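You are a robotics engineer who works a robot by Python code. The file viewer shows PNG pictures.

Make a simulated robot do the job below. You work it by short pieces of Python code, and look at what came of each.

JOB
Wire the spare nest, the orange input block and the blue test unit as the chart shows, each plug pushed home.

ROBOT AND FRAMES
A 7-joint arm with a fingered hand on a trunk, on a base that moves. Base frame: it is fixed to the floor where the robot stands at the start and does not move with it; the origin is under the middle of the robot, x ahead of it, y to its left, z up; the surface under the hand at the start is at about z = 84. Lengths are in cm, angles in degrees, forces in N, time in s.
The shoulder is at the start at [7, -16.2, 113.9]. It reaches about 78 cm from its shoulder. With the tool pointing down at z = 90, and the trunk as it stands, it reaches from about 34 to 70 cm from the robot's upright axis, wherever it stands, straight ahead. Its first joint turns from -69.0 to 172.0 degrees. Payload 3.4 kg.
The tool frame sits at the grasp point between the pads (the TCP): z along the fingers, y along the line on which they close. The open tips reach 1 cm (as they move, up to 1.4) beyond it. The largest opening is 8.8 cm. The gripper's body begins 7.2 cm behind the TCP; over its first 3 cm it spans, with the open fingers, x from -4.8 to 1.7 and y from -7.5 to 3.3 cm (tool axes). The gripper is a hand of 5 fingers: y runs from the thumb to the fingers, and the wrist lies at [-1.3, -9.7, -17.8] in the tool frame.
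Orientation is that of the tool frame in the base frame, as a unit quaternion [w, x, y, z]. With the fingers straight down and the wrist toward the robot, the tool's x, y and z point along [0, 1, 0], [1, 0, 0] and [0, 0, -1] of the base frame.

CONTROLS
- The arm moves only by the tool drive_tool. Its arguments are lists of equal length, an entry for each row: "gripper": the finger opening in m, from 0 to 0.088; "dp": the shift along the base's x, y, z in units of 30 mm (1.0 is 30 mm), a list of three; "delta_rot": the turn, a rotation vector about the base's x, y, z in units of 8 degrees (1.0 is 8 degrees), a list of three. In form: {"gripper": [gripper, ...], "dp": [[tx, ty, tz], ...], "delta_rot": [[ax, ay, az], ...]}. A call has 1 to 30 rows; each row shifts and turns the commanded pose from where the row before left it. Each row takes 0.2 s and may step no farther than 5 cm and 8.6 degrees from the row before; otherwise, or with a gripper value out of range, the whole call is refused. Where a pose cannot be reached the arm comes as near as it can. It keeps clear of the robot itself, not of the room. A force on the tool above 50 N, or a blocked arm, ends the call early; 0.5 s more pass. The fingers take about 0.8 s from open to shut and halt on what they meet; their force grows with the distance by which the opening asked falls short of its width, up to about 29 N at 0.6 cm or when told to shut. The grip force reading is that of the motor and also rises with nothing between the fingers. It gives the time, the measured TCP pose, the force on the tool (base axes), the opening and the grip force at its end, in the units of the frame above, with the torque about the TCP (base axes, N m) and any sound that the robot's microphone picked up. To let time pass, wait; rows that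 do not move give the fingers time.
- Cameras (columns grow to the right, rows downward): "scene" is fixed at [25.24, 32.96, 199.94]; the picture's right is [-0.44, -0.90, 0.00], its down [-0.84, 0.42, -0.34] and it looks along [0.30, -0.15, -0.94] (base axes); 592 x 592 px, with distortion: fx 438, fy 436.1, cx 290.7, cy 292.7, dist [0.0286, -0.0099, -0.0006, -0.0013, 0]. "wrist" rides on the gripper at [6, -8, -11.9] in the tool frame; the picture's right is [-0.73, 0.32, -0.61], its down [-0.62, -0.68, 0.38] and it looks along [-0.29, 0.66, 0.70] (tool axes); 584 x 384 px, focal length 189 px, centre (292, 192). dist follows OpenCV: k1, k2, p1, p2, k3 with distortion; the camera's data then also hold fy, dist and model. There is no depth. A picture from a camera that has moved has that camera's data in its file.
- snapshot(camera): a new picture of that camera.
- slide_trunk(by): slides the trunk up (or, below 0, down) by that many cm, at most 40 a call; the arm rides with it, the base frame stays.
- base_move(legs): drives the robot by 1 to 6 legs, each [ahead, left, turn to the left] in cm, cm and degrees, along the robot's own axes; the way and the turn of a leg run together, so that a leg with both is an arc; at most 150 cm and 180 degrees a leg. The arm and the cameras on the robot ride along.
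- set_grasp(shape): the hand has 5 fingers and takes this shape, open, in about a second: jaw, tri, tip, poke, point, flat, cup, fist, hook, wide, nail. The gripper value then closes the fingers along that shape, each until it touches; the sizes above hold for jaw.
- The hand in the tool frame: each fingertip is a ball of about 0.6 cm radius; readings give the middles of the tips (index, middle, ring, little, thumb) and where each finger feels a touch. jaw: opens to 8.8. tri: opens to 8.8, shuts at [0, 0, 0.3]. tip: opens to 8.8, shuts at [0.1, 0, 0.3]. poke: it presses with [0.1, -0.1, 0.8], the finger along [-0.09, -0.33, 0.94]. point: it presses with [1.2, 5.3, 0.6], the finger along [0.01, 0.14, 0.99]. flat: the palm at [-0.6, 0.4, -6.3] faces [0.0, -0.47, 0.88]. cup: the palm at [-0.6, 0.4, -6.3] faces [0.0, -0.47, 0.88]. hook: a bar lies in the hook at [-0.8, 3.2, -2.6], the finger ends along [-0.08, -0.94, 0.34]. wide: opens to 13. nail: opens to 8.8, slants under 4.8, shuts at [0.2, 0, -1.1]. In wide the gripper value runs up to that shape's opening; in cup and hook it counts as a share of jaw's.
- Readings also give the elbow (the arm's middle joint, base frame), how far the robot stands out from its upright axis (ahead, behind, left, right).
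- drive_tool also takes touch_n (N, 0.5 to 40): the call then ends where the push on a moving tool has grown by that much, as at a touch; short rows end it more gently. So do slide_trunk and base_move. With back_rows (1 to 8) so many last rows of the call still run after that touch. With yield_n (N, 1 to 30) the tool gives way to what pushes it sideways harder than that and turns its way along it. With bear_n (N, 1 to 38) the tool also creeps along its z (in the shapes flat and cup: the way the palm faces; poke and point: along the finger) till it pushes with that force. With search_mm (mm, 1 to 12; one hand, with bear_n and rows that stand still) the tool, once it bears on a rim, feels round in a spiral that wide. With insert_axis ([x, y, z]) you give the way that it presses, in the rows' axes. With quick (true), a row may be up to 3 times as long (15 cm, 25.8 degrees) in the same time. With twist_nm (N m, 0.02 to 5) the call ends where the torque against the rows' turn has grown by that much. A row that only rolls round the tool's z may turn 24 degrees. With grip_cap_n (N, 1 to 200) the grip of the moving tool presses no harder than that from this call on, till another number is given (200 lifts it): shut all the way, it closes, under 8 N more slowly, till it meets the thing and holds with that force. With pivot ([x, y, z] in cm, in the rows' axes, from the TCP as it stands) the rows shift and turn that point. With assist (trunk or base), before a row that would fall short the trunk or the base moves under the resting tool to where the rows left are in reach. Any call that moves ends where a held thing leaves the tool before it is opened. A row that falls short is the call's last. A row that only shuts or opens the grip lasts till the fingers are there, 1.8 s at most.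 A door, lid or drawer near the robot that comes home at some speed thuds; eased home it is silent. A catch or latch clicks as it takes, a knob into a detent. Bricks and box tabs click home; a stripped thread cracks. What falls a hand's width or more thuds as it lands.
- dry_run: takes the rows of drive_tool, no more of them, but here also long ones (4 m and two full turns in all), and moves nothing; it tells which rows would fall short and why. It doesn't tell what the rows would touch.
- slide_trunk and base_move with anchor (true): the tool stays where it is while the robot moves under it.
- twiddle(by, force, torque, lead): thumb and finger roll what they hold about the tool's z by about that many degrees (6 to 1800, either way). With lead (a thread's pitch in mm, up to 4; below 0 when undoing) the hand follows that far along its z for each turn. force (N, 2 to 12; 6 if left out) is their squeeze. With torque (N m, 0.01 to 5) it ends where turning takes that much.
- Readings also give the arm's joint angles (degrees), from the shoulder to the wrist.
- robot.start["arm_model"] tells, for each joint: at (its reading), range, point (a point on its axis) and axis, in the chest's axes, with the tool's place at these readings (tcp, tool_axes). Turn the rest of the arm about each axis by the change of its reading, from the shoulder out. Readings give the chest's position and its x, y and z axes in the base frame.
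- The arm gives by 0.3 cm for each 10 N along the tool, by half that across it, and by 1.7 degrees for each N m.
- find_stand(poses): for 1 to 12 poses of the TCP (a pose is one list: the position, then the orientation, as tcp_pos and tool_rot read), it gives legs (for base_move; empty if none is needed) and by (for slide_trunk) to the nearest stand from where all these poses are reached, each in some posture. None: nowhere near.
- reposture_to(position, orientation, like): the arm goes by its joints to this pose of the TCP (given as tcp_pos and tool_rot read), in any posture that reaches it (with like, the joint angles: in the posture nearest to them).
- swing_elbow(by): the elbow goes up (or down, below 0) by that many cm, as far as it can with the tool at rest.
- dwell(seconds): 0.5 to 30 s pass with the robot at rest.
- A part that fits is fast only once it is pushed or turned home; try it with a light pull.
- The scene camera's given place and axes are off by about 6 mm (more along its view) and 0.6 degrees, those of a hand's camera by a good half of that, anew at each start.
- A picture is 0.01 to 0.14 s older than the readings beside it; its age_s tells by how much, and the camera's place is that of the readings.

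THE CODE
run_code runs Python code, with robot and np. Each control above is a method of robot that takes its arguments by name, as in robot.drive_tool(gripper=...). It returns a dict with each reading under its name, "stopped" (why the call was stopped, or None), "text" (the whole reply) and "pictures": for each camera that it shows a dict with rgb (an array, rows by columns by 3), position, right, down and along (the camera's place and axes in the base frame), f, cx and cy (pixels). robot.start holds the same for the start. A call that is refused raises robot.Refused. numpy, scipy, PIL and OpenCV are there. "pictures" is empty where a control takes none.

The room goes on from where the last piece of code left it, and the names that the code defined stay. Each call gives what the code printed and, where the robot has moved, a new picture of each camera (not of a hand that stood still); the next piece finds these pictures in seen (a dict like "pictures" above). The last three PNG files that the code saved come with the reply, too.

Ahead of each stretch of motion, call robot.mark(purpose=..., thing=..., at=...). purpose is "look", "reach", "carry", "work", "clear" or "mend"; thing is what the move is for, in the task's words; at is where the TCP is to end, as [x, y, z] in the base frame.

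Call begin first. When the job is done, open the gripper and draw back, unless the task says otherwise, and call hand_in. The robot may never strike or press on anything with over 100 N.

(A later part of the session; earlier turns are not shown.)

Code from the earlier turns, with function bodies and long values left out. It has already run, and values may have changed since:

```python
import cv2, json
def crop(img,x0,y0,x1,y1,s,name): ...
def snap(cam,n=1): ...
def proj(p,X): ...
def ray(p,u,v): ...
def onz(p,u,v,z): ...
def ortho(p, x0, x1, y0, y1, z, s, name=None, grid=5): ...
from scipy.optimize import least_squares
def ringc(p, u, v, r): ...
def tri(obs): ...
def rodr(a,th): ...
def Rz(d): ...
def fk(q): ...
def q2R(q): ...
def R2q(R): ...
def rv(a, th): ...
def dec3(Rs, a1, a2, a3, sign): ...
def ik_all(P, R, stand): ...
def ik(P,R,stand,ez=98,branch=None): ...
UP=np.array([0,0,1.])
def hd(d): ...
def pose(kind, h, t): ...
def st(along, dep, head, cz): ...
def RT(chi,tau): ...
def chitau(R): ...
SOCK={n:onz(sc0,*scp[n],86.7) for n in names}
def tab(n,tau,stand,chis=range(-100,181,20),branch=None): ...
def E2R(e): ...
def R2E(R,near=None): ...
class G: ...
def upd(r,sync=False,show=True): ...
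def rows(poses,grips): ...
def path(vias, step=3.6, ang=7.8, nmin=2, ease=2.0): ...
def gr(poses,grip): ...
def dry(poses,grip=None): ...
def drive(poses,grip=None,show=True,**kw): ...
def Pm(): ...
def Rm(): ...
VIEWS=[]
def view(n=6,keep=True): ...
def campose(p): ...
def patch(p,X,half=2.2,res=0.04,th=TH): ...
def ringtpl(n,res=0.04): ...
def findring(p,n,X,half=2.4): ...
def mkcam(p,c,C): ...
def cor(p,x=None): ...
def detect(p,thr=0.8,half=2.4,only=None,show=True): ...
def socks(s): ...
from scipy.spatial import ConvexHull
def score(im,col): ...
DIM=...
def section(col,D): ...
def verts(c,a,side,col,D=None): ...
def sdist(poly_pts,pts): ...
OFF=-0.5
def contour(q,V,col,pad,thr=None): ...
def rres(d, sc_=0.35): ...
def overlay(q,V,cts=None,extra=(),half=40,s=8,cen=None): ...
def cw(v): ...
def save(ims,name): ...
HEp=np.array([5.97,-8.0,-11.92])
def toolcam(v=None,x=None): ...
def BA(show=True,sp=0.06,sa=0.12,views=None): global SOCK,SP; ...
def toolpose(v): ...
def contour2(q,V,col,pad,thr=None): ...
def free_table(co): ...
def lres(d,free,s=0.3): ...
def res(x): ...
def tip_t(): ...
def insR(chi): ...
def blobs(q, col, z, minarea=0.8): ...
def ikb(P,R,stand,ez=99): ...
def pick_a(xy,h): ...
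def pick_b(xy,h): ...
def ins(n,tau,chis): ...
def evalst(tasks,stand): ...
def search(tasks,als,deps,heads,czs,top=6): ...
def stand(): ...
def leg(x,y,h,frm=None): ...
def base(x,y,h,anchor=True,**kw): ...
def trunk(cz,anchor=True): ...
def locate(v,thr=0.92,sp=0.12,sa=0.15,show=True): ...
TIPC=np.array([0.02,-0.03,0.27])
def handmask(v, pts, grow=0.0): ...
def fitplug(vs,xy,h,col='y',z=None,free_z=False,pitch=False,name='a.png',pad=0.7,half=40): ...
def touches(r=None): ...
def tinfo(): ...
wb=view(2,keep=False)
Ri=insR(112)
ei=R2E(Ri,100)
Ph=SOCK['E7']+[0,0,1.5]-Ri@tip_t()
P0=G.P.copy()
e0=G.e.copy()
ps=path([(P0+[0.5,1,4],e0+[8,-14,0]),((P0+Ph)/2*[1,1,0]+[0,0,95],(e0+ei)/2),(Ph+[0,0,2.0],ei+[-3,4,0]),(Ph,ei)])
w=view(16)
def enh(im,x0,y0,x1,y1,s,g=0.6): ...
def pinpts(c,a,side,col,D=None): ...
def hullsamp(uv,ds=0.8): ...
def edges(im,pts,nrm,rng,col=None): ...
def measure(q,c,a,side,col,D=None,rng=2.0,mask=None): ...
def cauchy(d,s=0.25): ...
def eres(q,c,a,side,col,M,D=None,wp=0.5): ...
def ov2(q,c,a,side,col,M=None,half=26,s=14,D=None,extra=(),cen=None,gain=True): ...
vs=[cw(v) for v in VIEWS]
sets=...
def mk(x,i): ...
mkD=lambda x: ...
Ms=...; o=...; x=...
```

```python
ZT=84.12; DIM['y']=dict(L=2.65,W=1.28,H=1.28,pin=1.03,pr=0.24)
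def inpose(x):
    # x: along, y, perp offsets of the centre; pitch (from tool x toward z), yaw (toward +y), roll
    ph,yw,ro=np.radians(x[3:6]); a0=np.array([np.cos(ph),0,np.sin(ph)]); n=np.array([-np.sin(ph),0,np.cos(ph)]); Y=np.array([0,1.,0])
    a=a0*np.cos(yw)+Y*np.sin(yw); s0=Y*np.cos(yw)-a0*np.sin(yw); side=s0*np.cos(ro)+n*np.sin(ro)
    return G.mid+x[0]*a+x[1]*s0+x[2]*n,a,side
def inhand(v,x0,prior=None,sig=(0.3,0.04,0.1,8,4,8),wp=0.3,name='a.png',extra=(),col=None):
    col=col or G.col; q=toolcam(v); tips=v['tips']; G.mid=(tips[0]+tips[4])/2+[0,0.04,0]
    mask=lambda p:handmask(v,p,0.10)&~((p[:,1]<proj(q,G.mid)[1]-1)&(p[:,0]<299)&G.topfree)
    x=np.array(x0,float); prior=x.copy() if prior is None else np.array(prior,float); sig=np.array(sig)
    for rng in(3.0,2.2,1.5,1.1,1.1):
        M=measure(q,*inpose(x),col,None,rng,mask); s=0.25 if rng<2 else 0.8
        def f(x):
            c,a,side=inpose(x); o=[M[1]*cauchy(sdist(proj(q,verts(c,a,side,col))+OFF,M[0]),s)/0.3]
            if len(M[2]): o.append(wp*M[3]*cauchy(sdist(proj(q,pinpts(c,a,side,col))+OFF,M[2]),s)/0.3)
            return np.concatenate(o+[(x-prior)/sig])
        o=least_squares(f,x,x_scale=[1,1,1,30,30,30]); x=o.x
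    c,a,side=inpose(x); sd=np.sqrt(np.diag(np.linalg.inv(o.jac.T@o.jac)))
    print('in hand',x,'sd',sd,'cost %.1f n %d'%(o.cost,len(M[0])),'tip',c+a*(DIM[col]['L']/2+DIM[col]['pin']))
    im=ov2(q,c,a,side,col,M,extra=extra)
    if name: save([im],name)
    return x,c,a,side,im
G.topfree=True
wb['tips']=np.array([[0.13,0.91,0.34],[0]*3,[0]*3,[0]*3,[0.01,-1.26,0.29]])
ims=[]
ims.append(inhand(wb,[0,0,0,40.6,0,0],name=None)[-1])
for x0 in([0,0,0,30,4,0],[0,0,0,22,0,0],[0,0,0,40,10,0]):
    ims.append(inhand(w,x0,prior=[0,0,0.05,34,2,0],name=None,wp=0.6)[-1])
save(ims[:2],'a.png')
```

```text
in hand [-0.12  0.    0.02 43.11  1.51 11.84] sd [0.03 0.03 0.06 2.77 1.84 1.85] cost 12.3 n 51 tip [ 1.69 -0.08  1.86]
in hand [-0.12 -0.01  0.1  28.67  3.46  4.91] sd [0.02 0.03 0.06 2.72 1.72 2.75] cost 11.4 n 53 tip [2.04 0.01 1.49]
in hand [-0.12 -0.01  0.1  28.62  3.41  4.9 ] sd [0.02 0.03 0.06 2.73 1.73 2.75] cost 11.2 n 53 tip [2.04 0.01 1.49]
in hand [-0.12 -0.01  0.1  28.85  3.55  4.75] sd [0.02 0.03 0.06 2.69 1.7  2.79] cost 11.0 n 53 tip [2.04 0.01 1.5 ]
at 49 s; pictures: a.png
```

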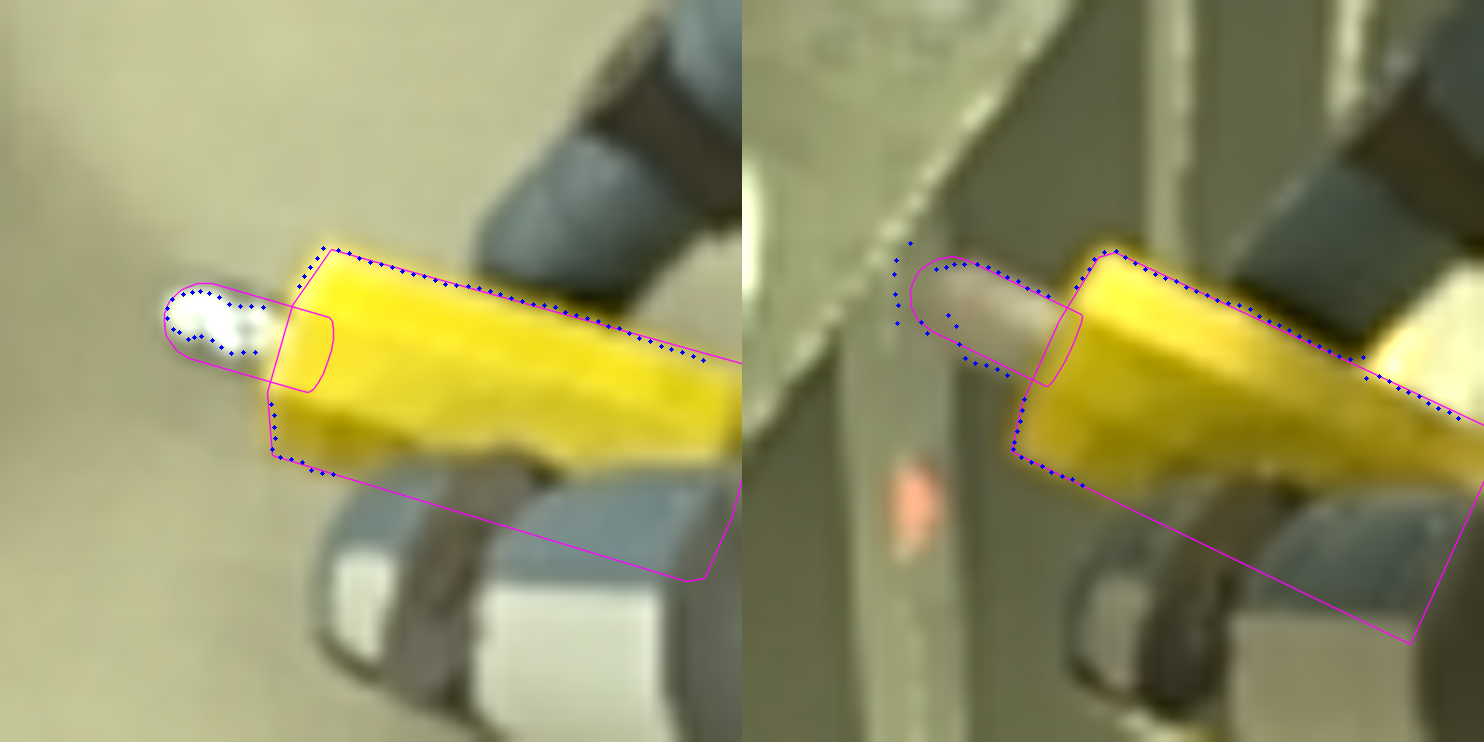

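```python
x,G.c,G.a,G.side,_=inhand(w,[0,0,0,30,4,0],prior=[0,0,0.05,32,2,0],name=None,wp=0.6); G.x=x
def aim(n,height,chi=None,frac=1.0,off=(0,0,0)):
    # commanded pose that puts the pin tip `height` over socket n, the plug turned upright by the share frac
    a=G.Rt@G.a; ax=np.cross(a,-UP); ang=np.arctan2(np.linalg.norm(ax),-a[2]); dR=rodr(ax/(np.linalg.norm(ax)+1e-9),ang*frac)
    if chi is not None: dR=Rz(chi-R2E(dR@G.Rt,chi)[0])@dR
    Rn=dR@G.Rt; Pn=SOCK[n]+[0,0,height]+np.array(off)-Rn@tip_t()
    return Pn-(G.Pt-G.P),R2E(dR@G.R,G.e[0])
def report(n):
    t=G.Pt+G.Rt@tip_t(); a=G.Rt@G.a; d=t-SOCK[n]; print('tip-socket',d,'lean',np.degrees(a[:2]),'camera z %.1f'%(G.Pt+G.Rt@HEp)[2]); return d
report('E7')
P1,e1=aim('E7',0.6,frac=0.8); print(P1,e1,P1+E2R(e1)@HEp)
ps=path([(P1,e1)],step=0.5,ang=3.5); print(len(ps),dry(ps)['text'])
r=drive(ps,0.0,grip_cap_n=9); tinfo()
w=view(8); locate(w); x,G.c,G.a,G.side,_=inhand(w,G.x,wp=0.6,extra=[G.Rt.T@(SOCK['E7']-G.Pt)]); G.x=x; report('E7');
```

```text
in hand [-0.12 -0.01  0.1  28.1   3.09  5.  ] sd [0.02 0.03 0.06 2.71 1.71 2.72] cost 11.1 n 53 tip [ 2.06 -0.01  1.48]
tip-socket [-0.61  0.01  1.61] lean [-12.52  -1.67] camera z 94.7
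[ 62.85 -13.56  90.47] [111.78 -59.28   2.52] [ 53.45 -25.88  91.78]
5 every row is in reach
fingertips at the last pose, as now bent (base frame): [[62.6, -12.4, 90.2], [59.6, -14.8, 93.4], [59.8, -14.9, 94.9], [59.9, -14.9, 96.0], [63.5, -14.5, 90.3]]
t 50.8 P [ 62.71 -13.41  90.45] e [111.71 -59.39   2.46] dP [-0.14  0.15 -0.02] F [0.6, -0.2, 0.3] open 0.95 4.0 q [ 61  42 -92 110  12 -22 -16] elb 108 cz 120.13 | touch: [[0.02, 0.59, 0.44], -, -, -, [-0.04, -0.74, 0.3]] / joints allow a turn about the tool's z of: [90.0, -160.0]
 idx [0.13 0.94 0.4 ] touch [0.02 0.59 0.44] rel [-0.11 -0.35  0.04] down -0.09; thumb [ 0.13 -1.21  0.16] touch [-0.04 -0.74  0.3 ] rel [-0.17  0.47  0.14] down -0.05; []
located by 3 rms 0.04 dx [ 0.02  0.02  0.06 -0.04 -0.01 -0.01] true-cmd [-0.13  0.12  0.03] [-0.12  0.01 -0.21] true-read [ 0.01 -0.04  0.05]
in hand [-0.13  0.    0.08 30.71  4.67 12.91] sd [0.02 0.03 0.06 2.28 1.38 1.93] cost 14.5 n 53 tip [2.   0.09 1.48]
tip-socket [0.01 0.14 0.61] lean [-0.89  2.19] camera z 91.8
at 51 s; pictures: scene, wrist, a.png
```

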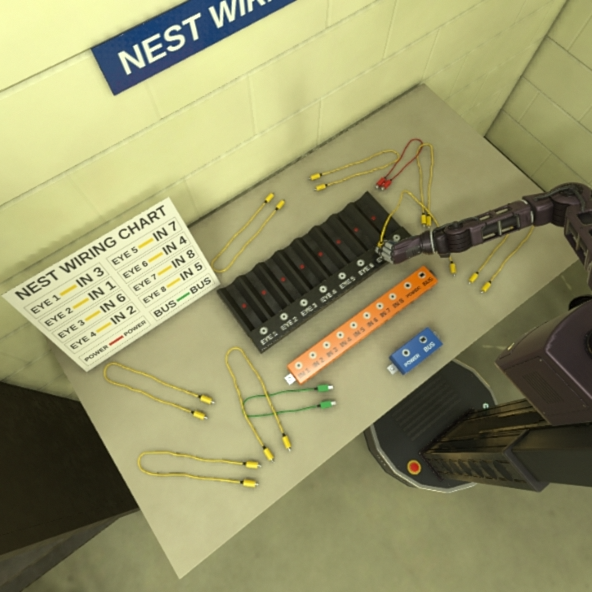

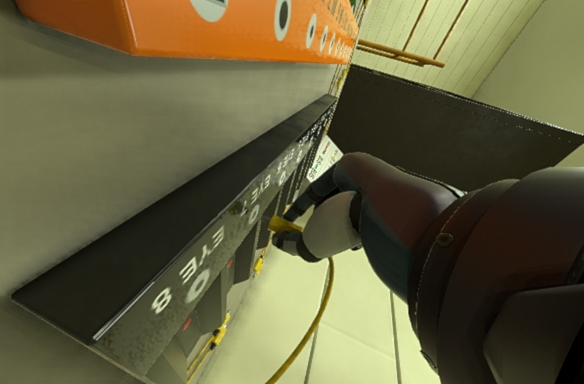

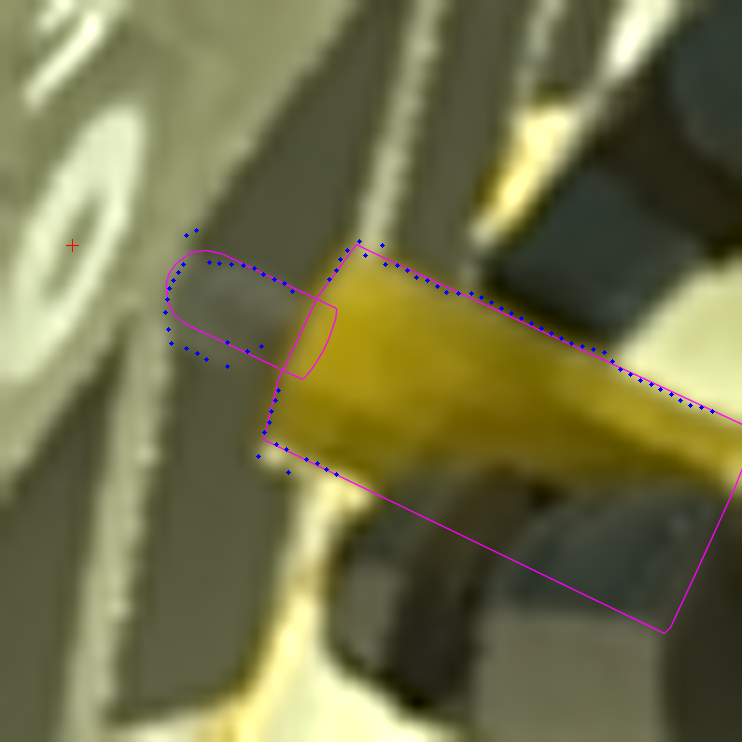

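```python
d=report('E7'); P1=G.P-np.r_[d[:2]*0.85,0]; z0=d[2]
ps=[(P1-[0,0,z],G.R) for z in (0.15,0.35,0.5,0.62,0.74,0.86,0.98,1.1,1.22,1.34)]
robot.mark(purpose='work',thing='yellow lead, plug into EYE 7',at=(P1-[0,0,z0+1.03]).tolist())
r=drive(ps,0.0,touch_n=2.5); tinfo()
w=view(8); locate(w); x,G.c,G.a,G.side,_=inhand(w,G.x,wp=0.0,extra=[G.Rt.T@(SOCK['E7']-G.Pt)]); G.x=x; report('E7');
```

```text
tip-socket [0.01 0.14 0.61] lean [-0.89  2.19] camera z 91.8
t 53.2 P [ 62.75 -13.44  89.73] e [111.72 -59.3    2.44] dP [0. 0. 0.] F [0.1, 0.3, 0.6] open 0.95 5.5 q [ 59  42 -91 109  10 -22 -16] elb 107 cz 120.12 | touch: [[0.03, 0.58, 0.41], -, -, -, [0.02, -0.69, 0.29]] / joints allow a turn about the tool's z of: [90.0, -160.0] / stopped in row 8: the force on the tool changed by as much as was asked; the commanded pose now lies on the row's line, as far along as the tool got
STOPPED: stopped in row 8: the force on the tool changed by as much as was asked; the commanded pose now lies on the row's line, as far along as the tool got
 idx [0.04 1.04 0.29] touch [0.03 0.58 0.41] rel [-0.01 -0.46  0.12] down 0.03; thumb [ 0.   -1.24  0.23] touch [ 0.02 -0.69  0.29] rel [0.02 0.55 0.06] down 0.07; []
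located by 1 rms 0.00 dx [ 0.04  0.01  0.01 -0.    0.01 -0.01] true-cmd [-0.06 -0.1  -0.15] [ 0.08  0.06 -0.08] true-read [-0.06 -0.1  -0.15]
in hand [ 0.11  0.01  0.06 31.6   5.56 12.92] sd [0.02 0.03 0.06 3.93 2.41 1.8 ] cost 13.0 n 59 tip [2.07 0.19 1.6 ]
tip-socket [-0.    0.16 -0.43] lean [-0.41  3.28] camera z 90.9
at 53 s; pictures: scene, wrist, a.png
```

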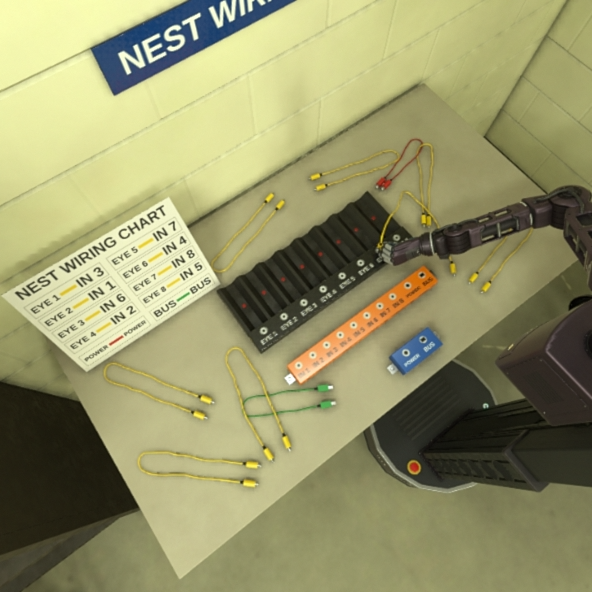

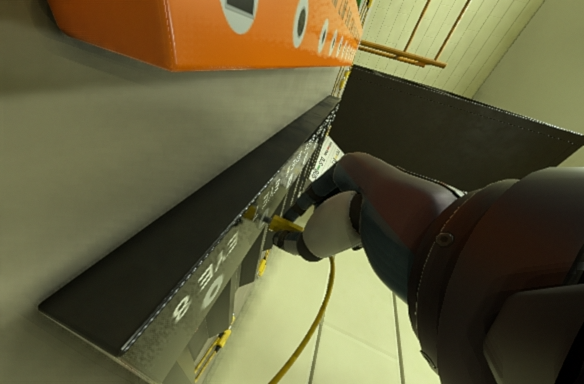

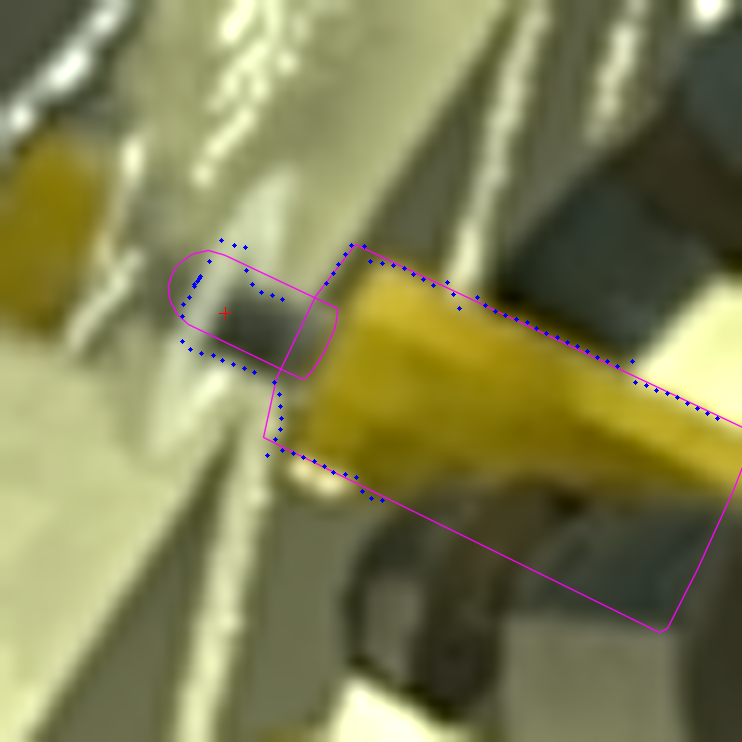

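```python
P1=G.P.copy()
ps=[(P1-[0,0,z],G.R) for z in np.arange(0.12,1.35,0.12)]
r=drive(ps,0.0,touch_n=9,grip_cap_n=16); tinfo()
w=view(8,keep=False); save([enh(w['rgb'],245,195,310,255,13,0.8)],'a.png')
```

```text
t 56.0 P [ 62.66 -13.42  89.37] e [111.83 -59.74   2.32] dP [0. 0. 0.] F [0.4, 0.9, 3.7] open 0.74 16.4 q [ 58  42 -91 108   9 -21 -16] elb 107 cz 120.07 | touch: [[0.0, 0.56, 0.37], -, -, -, [0.03, -0.76, 0.3]] / joints allow a turn about the tool's z of: [90.0, -160.0] / stopped in row 11: the force on the tool changed by as much as was asked; the commanded pose now lies on the row's line, as far along as the tool got
STOPPED: stopped in row 11: the force on the tool changed by as much as was asked; the commanded pose now lies on the row's line, as far along as the tool got
 idx [0.09 0.92 0.31] touch [0.   0.56 0.37] rel [-0.09 -0.36  0.06] down -0.06; thumb [-0.04 -1.08  0.22] touch [ 0.03 -0.76  0.3 ] rel [0.07 0.32 0.08] down 0.11; []
at 56 s; pictures: scene, wrist, a.png
```

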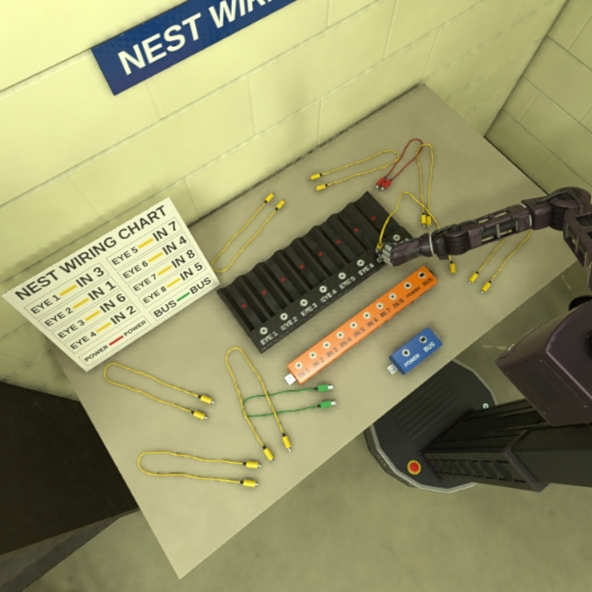

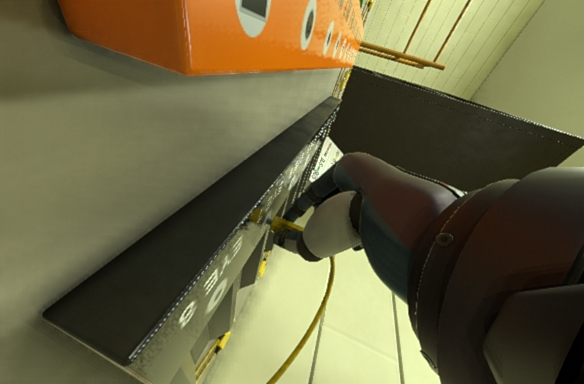

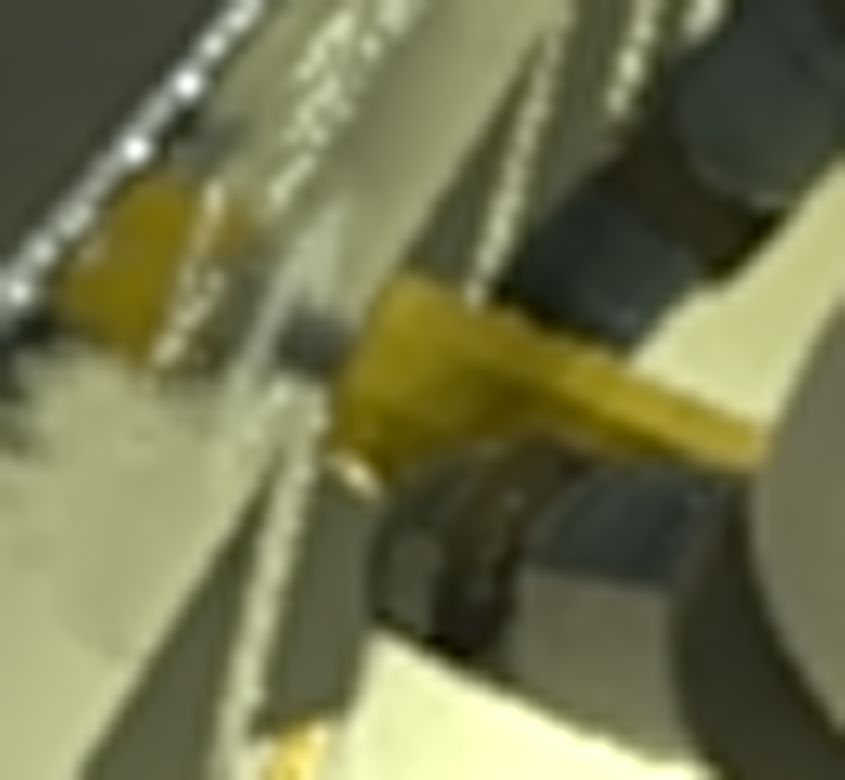

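```python
P1=G.P.copy(); g=hd(G.e[0]-90)
ps=[(P1-[0,0,z]-0.1*z*g,G.R) for z in (0.3,0.6,0.9,1.1,1.1,1.1)]
r=drive(ps,0.0,grip_cap_n=22); tinfo(); print(r['torque'])
w=view(2,keep=False); save([enh(w['rgb'],245,195,310,255,13,0.8)],'a.png')
```

```text
t 57.3 P [ 62.43 -13.47  88.75] e [111.98 -60.29   2.13] dP [-0.13 -0.01  0.48] F [-3.1, -1.1, 17.6] open 0.63 22.0 q [ 56  42 -90 107   8 -20 -16] elb 106 cz 120.19 | mean force: [-1.95, -0.86, 17.01] / touch: [[0.0, 0.63, 0.42], -, -, -, [-0.29, -0.55, 0.2]] / joints allow a turn about the tool's z of: [90.0, -150.0]
 idx [0.09 0.92 0.31] touch [0.   0.63 0.42] rel [-0.09 -0.29  0.11] down -0.03; thumb [-0.32 -1.02  0.04] touch [-0.29 -0.55  0.2 ] rel [0.03 0.47 0.16] down 0.12; []
[0.06, -0.05, -0.03]
at 57 s; pictures: scene, wrist, a.png
```

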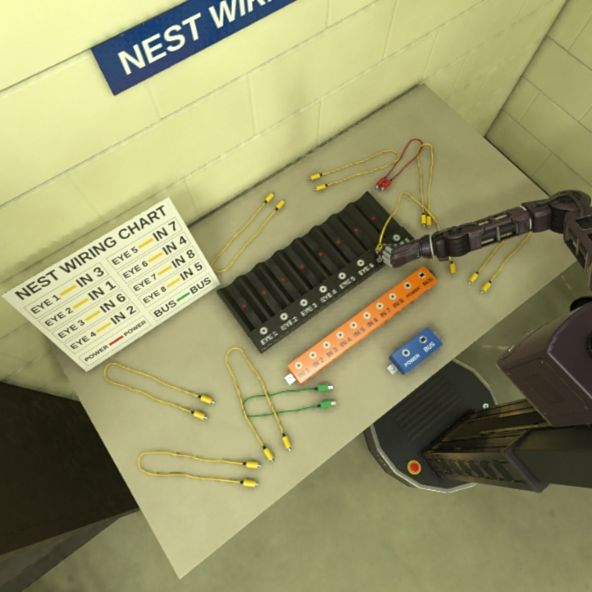

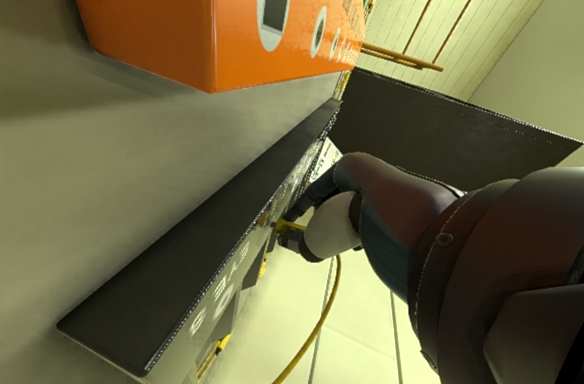

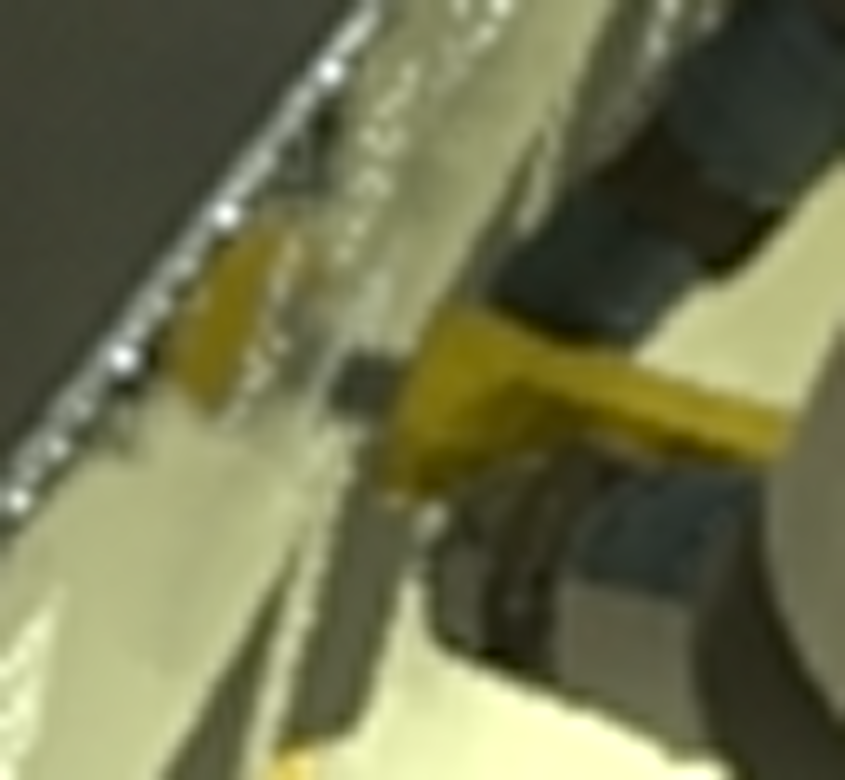

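```python
def pinch_off(n):
    t=G.r.get('touch'); f=np.array(G.r['fingertips']); m=(f[0]+f[4])/2+[0,0.04,0]
    X=Pm()+np.array([-0.04,-0.06,0])+Rm()@m; d=X-SOCK[n]; chi=R2E(Rm())[0]
    print('pinch-socket: g %.2f y %.2f z %.2f'%(d@hd(chi-90),d@hd(chi),d[2])); return d
d=pinch_off('E7')
P1=G.P.copy(); sh=-0.27*hd(G.e[0])+0.08*g
r=drive([(P1+sh*k,G.R) for k in(0.5,1,1,1)],0.0); tinfo(); print(r['torque']); pinch_off('E7')
w=view(2,keep=False); save([enh(w['rgb'],245,195,310,255,13,0.8)],'a.png')
```

```text
pinch-socket: g -0.32 y 0.18 z 1.35
t 58.2 P [ 62.62 -13.55  88.61] e [112.19 -60.17   2.22] dP [-0.11  0.13  0.34] F [-3.3, 1.4, 12.5] open 0.64 22.4 q [ 56  42 -90 107   8 -19 -16] elb 106 cz 120.12 | mean force: [-2.48, 0.75, 13.15] / touch: [[0.12, 0.69, 0.33], -, -, -, [-0.02, -0.62, 0.22]] / joints allow a turn about the tool's z of: [90.0, -150.0] / heard: snap
 idx [0.09 0.92 0.31] touch [0.12 0.69 0.33] rel [ 0.03 -0.23  0.02] down 0.03; thumb [ 0.11 -0.97  0.26] touch [-0.02 -0.62  0.22] rel [-0.13  0.35 -0.04] down -0.12; []
[0.01, -0.02, 0.01]
pinch-socket: g -0.18 y 0.05 z 0.97
at 58 s; pictures: scene, wrist, a.png
```

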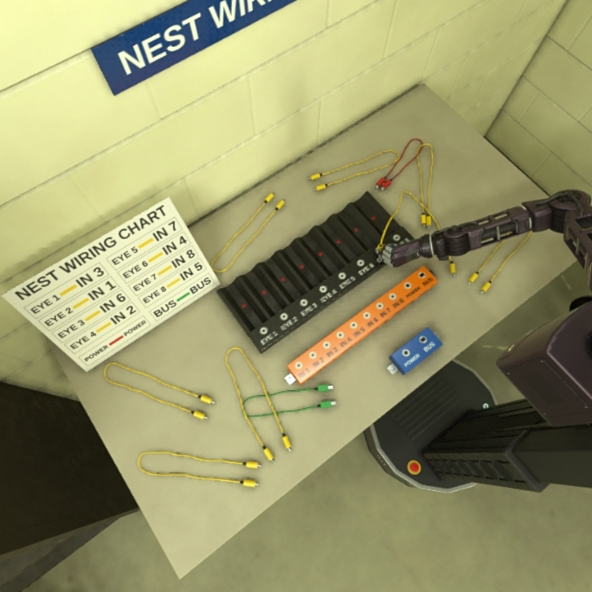

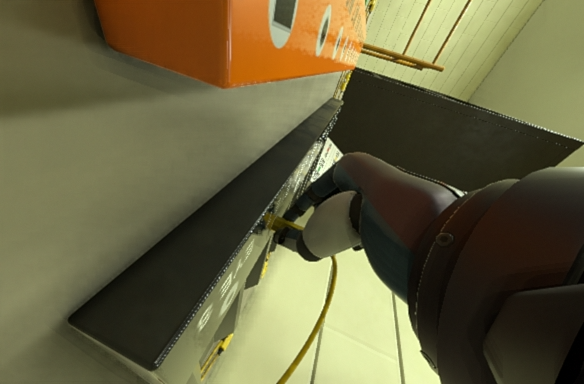

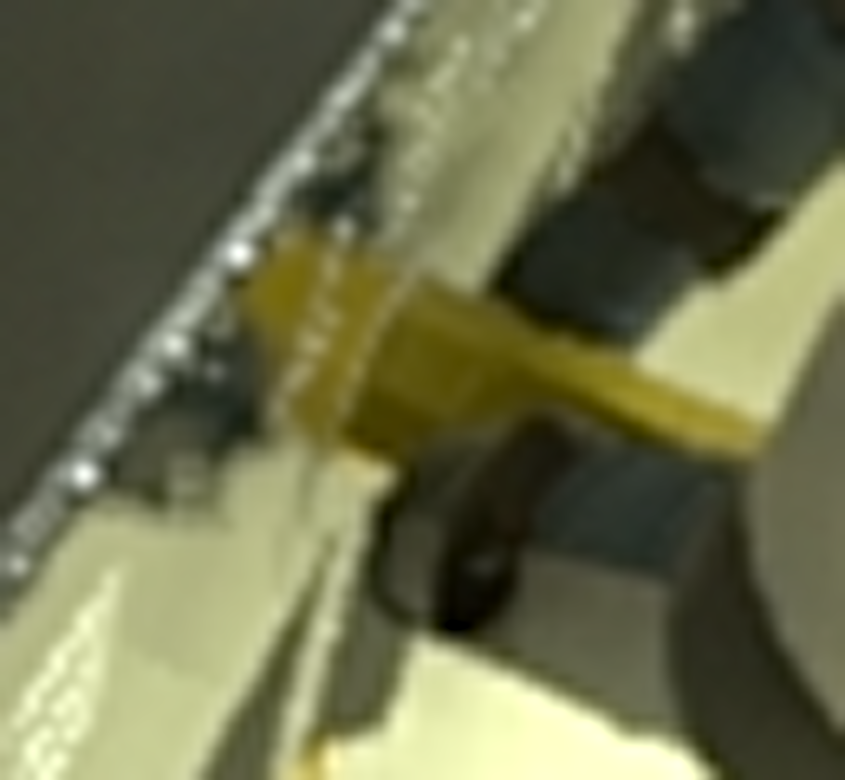

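```python
P1=G.P.copy(); sh=-0.06*g
r=drive([(P1+sh+[0,0,z],G.R) for z in(0.25,0.45,0.52,0.52,0.52)],0.0); tinfo(); pinch_off('E7')
w=view(2,keep=False); save([enh(w['rgb'],245,195,310,255,13,0.8)],'a.png')
```

```text
t 59.5 P [ 62.67 -13.57  88.86] e [112.08 -59.73   2.34] dP [-0.01  0.13  0.07] F [-1.6, 2.2, 4.9] open 0.63 21.9 q [ 57  42 -90 107   9 -20 -16] elb 107 cz 120.17 | mean force: [-1.3, 1.72, 4.69] / touch: [[0.09, 0.6, 0.36], -, -, -, [0.08, -0.61, 0.26]] / joints allow a turn about the tool's z of: [90.0, -150.0]
 idx [0.09 0.92 0.31] touch [0.09 0.6  0.36] rel [ 0.   -0.32  0.05] down 0.01; thumb [ 0.16 -1.04  0.18] touch [ 0.08 -0.61  0.26] rel [-0.08  0.43  0.08] down -0.01; []
pinch-socket: g -0.19 y -0.02 z 1.22
at 60 s; pictures: scene, wrist, a.png
```

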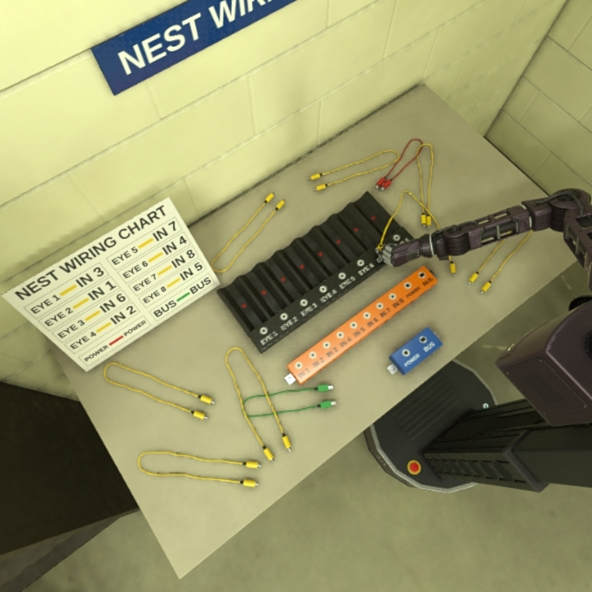

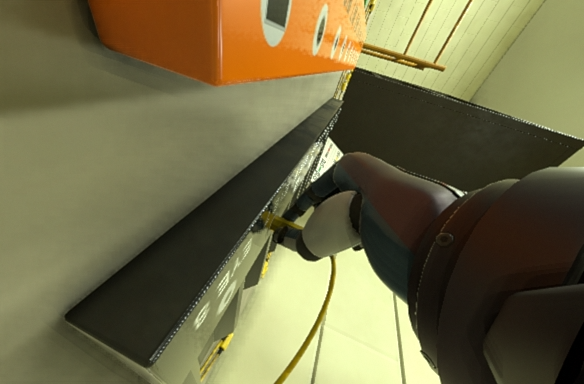

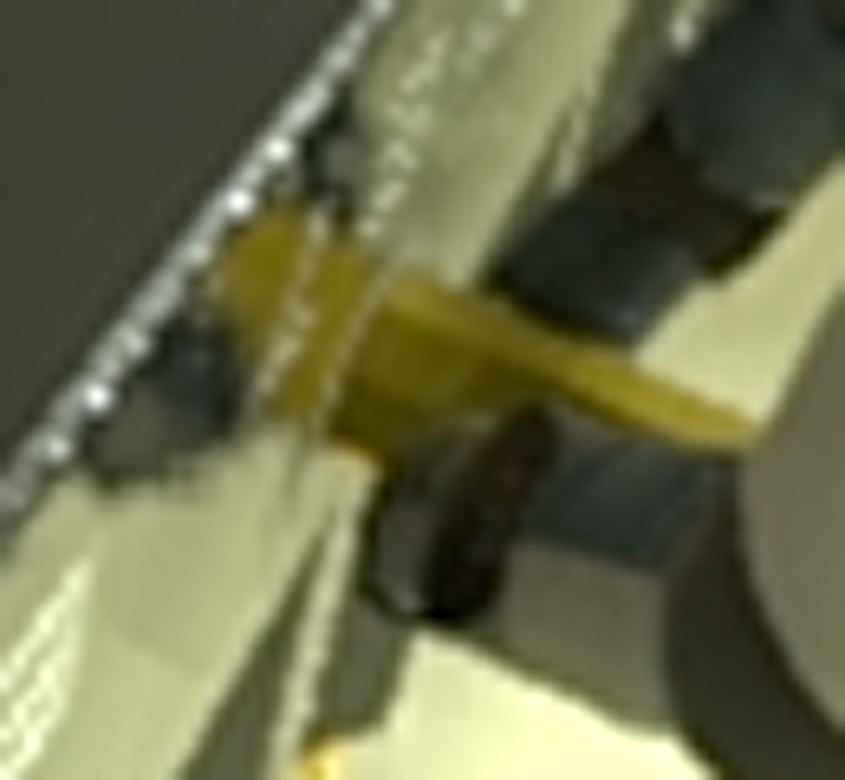

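```python
P1=G.P.copy()
r=drive([(P1+[0,0,z],G.R) for z in(0.25,0.48,0.48,0.48)],0.0); tinfo(); pinch_off('E7')
w=view(2,keep=False); save([enh(w['rgb'],245,195,310,255,13,0.8)],'a.png')
sc=snap('scene',3); qs=cor(sc)
for b in blobs(qs,'y',ZT+.64):
    if b[0][1]<-20 and b[0][0]<70: print(b)
ortho(qs,35,90,-62,-5,ZT+.64,20,'b.png',grid=5);
```

```text
t 60.5 P [ 62.73 -13.63  88.9 ] e [112.08 -59.43   2.54] dP [ 0.05  0.07 -0.37] F [-1.0, 2.1, -2.4] open 0.62 21.8 q [ 58  42 -91 108   9 -20 -16] elb 107 cz 120.2 | mean force: [-1.34, 2.29, -1.07] / touch: [[0.11, 0.72, 0.41], -, -, -, [0.2, -0.63, 0.29]] / joints allow a turn about the tool's z of: [90.0, -160.0]
 idx [0.09 0.92 0.31] touch [0.11 0.72 0.41] rel [ 0.02 -0.2   0.1 ] down 0.06; thumb [ 0.35 -1.07  0.15] touch [ 0.2  -0.63  0.29] rel [-0.15  0.44  0.14] down -0.04; []
pinch-socket: g -0.22 y -0.12 z 1.18
(array([ 66.47, -32.27]), np.float64(11.545378220333149), np.float64(7.040000000000001))
(array([ 49.61, -30.68]), np.float64(153.24816133340013), np.float64(2.73))
(array([ 44.54, -34.25]), np.float64(111.43484554770869), np.float64(3.2299999999999995))
(array([ 40.65, -35.85]), np.float64(113.04206963129508), np.float64(3.38))
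at 61 s; pictures: scene, wrist, a.png, b.png
```

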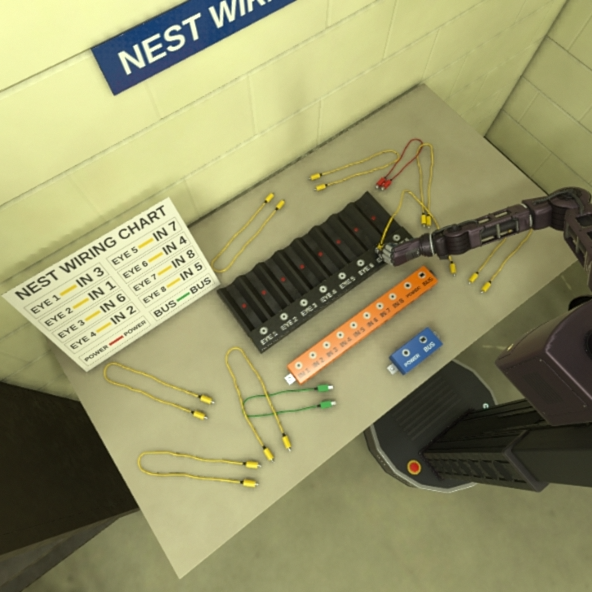

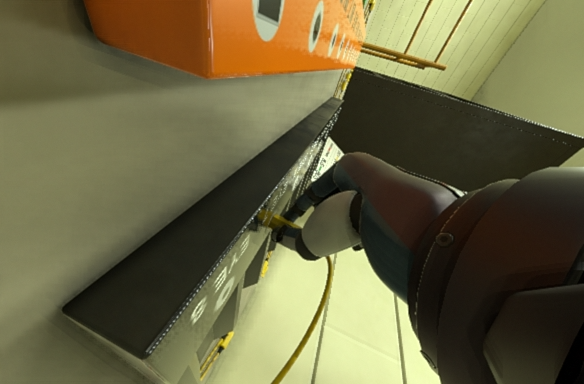

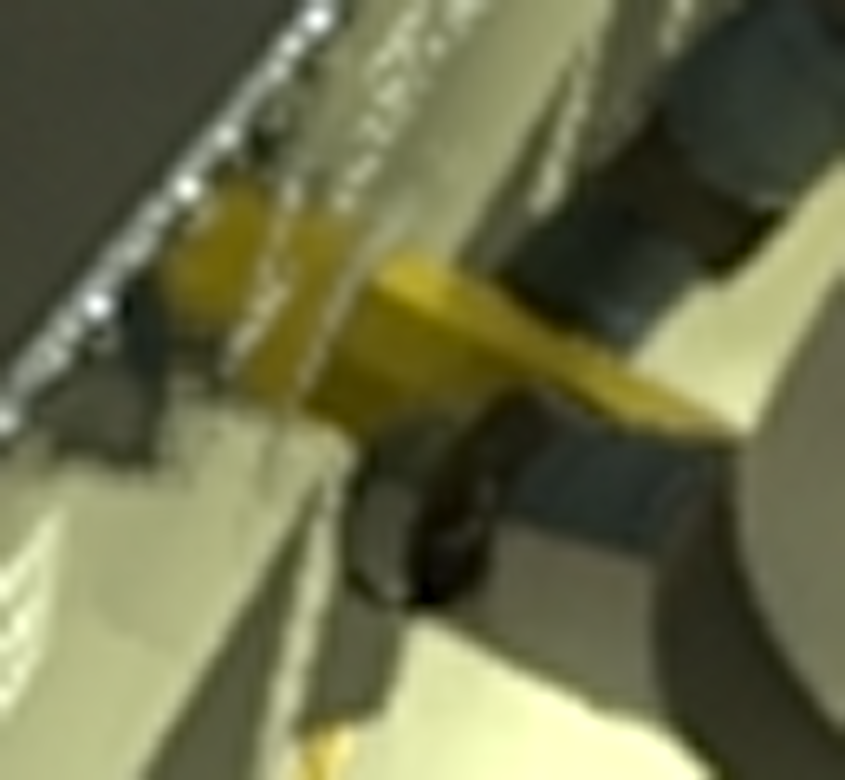

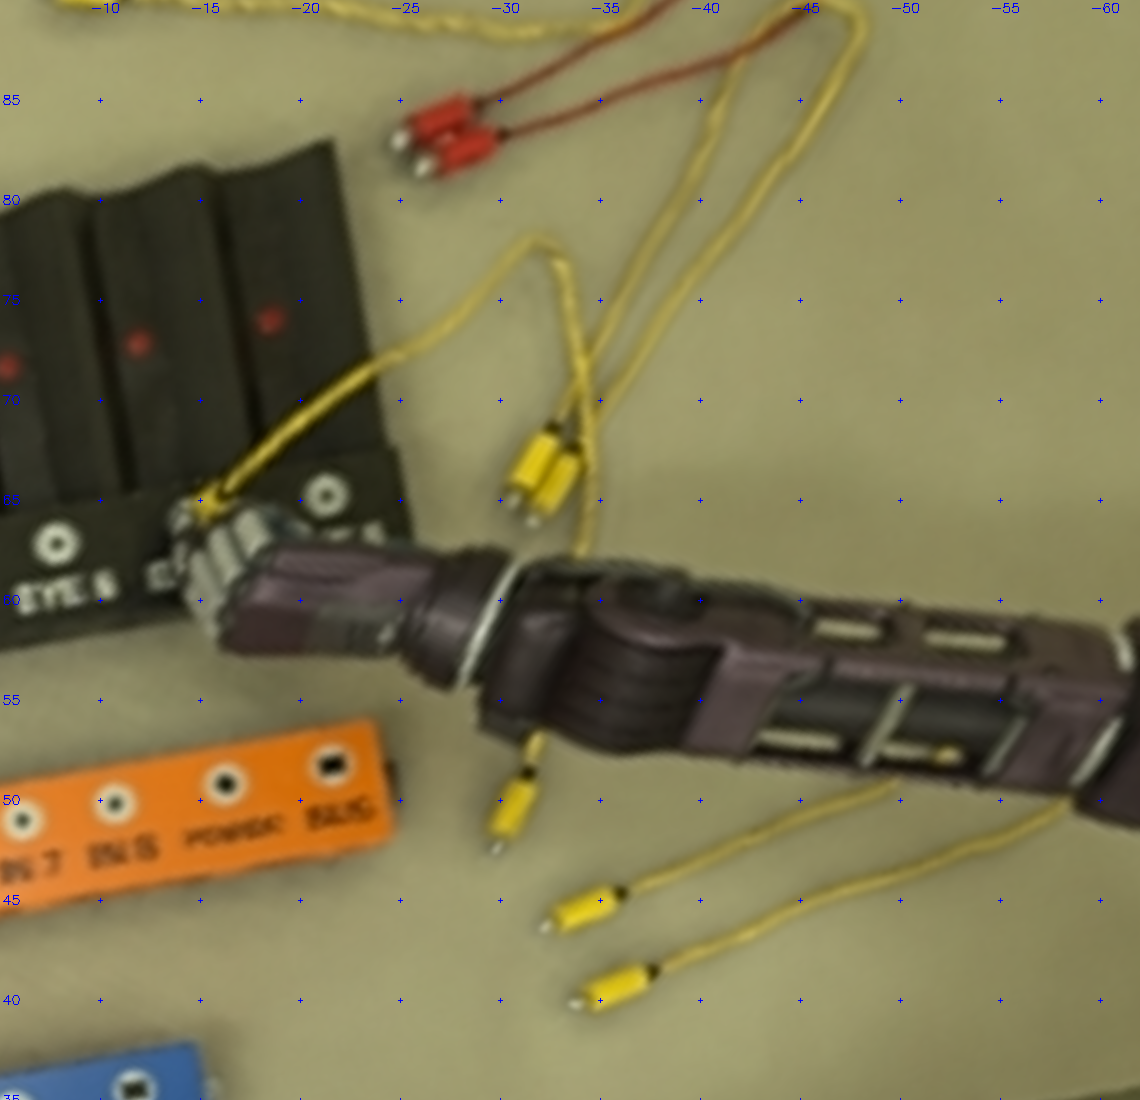

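```python
def release(nextvias=None,back=3.5,opening=0.024):
    # open, slide off along the fingers, and flow on into the next reach
    P0,R0_,e0=G.P.copy(),G.R.copy(),G.e.copy(); z=R0_[:,2]
    first=[(P0-[0,0,0.12],R0_),(P0-[0,0,0.1]-0.15*z,R0_)]
    G.P=first[-1][0]; ps=first+path([(P0-back*z+[0,0,0.8],e0)]+(nextvias or []),ease=2.5); G.P=P0
    return ps
def pregrasp(c,h,kind='a',tau=None,rho=5,d=5.5):
    tau=tau or (41 if kind=='a' else -50); e=np.array([h-90 if kind=='a' else h+90,tau,rho],float); e[0]+=360*np.round((50-e[0])/360)
    R=E2R(e); return np.asarray(c)-BACK*hd(h)-R@TIPC-d*R[:,2],e
BACK=0.25
cB,hB=fitplug([qs],(49.6,-30.7),154,name=None)
Pp,ep=pregrasp(cB,hB); e0=G.e.copy()
ps=release([(np.array([55.5,-24,95.5]),(e0+ep)/2+[0,0,0]),(Pp,ep)])
o=dry(ps,0.024); print(len(ps),o['text'])
if 'every row is in reach' in o['text']:
    robot.mark(purpose='reach',thing='yellow lead, plug for IN 8',at=cB.tolist())
    r=drive(ps,0.024)
    w=view(4); locate(w); sc=snap('scene',2); qs=cor(sc); cB,hB=fitplug([cw(w)],cB,hB)
```

```text
plug [ 49.49 -30.74  84.76] heading 153.4 pitch 0.0 rms 0.33
21 every row is in reach
fingertips at the last pose, as now bent (base frame): [[53.5, -31.3, 88.5], [56.8, -33.8, 92.0], [58.0, -34.6, 91.5], [58.8, -35.3, 91.2], [52.6, -33.0, 88.9]]
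t 65.2 P [ 53.31 -32.29  88.79] e [63.64 41.51  5.  ] dP [ 0.01 -0.1  -0.29] F [0.3, 0.7, 0.1] open 2.72 0.1 q [ 65  61 -91  91 132 -56 -32] elb 113 cz 120.33 | joints allow a turn about the tool's z of: [150.0, -40.0]
located by 7 rms 0.04 dx [ 0.02 -0.06  0.05 -0.02  0.01  0.01] true-cmd [-0.01 -0.17 -0.32] [ 0.15  0.57 -0.03] true-read [-0.03 -0.06 -0.03]
plug [ 49.32 -30.57  84.76] heading 156.1 pitch -0.0 rms 0.37
at 65 s; pictures: scene, wrist, a.png
```

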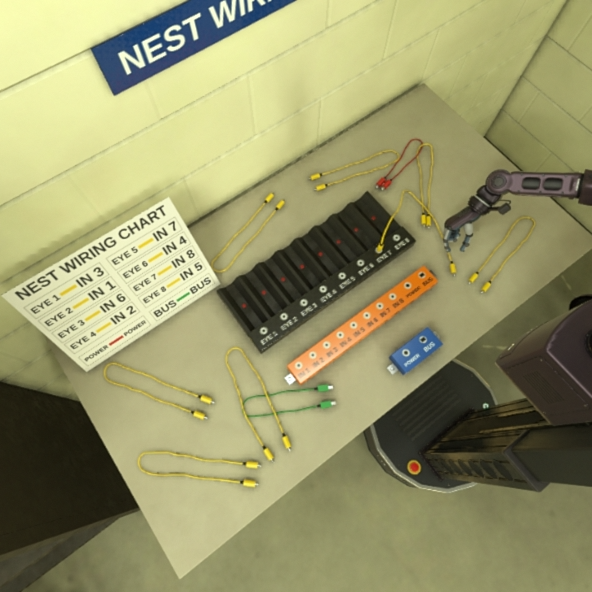

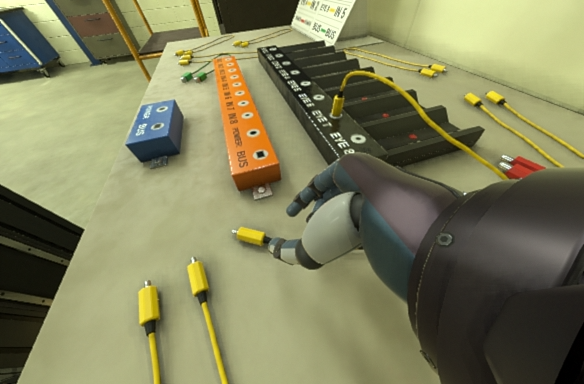

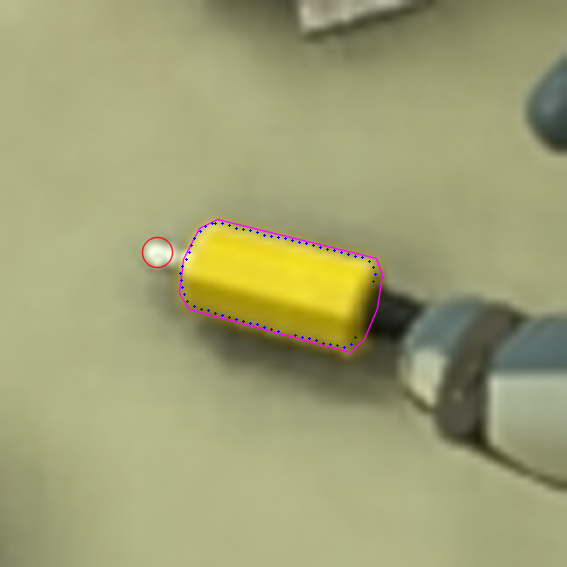

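```python
def descend(c,h,kind='a',tau=None,rho=5,dz=0.02,opening=0.021,lat=0.0,back=None):
    _,e=pregrasp(c,h,kind,tau,rho); e[0]+=360*np.round((G.e[0]-e[0])/360); R=E2R(e)
    Pg=np.asarray(c)+[0,0,dz]-(BACK if back is None else back)*hd(h)+lat*hd(e[0])-R@TIPC; G.pick=(np.array(c),h,Pg.copy(),R)
    print('target',Pg); Pg=Pg-(G.Pt-G.P); ec=R2E(R@G.Rt.T@G.R,e[0])
    ps=path([(Pg-1.0*R[:,2]+[0,0,0.6],ec),(Pg,ec)],step=1.2,ease=3)
    r=drive(ps,opening); tinfo(); return r
def close(cap=10):
    r=drive([(G.P,G.R)],0.0,grip_cap_n=cap); tinfo()
    c,h,Pg,R=G.pick; R=Rm(); a=R.T@hd(h); G.a=a
    pitch=np.degrees(np.arctan2(a[2],a[0]))
    G.w=view(2,keep=False); mid=(G.w['tips'][0]+G.w['tips'][4])/2
    al=(R.T@(c-Pm())-mid)@a
    G.x,G.c,G.a,G.side,_=inhand(G.w,[al,0,0.05,pitch,0,0],sig=(0.2,0.04,0.15,1.0,4,8),wp=0.0); G.x0=G.x.copy()
descend(cB,hB)
close(10)
```

```text
target [ 49.74 -30.71  84.97]
t 67.4 P [ 49.8  -30.55  85.08] e [65.89 40.56  4.79] dP [ 0.05 -0.01 -0.21] F [0.6, 0.2, 2.3] open 2.19 0.1 q [ 60  60 -93  96 128 -50 -33] elb 111 cz 120.32 | touch: [[-0.4, 1.7, 0.86], -, -, -, -] / joints allow a turn about the tool's z of: [160.0, -40.0]
 idx [0.14 1.6  0.35] touch [-0.4   1.7   0.86] rel [-0.54  0.1   0.51] down 0.74; thumb [-0.02 -1.69  0.24] []
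t 68.9 P [ 49.81 -30.55  84.98] e [66.04 40.8   4.91] dP [ 0.06 -0.01 -0.31] F [0.5, 1.0, 2.7] open 1.3 10.4 q [ 60  60 -93  96 128 -50 -33] elb 111 cz 120.31 | mean force: [0.26, 0.78, 3.08] / touch: [[0.0, 0.76, 0.39], -, -, -, [0.01, -0.77, 0.29]] / joints allow a turn about the tool's z of: [160.0, -40.0]
 idx [0.07 0.96 0.23] touch [0.   0.76 0.39] rel [-0.07 -0.2   0.16] down 0.15; thumb [ 0.   -1.04  0.23] touch [ 0.01 -0.77  0.29] rel [0.01 0.27 0.06] down 0.06; []
in hand [ 0.26 -0.01  0.02 41.36 -4.68 -2.05] sd [0.02 0.03 0.05 0.94 0.75 3.27] cost 8.2 n 62 tip [ 1.98 -0.22  1.96]
at 69 s; pictures: scene, wrist, a.png
```

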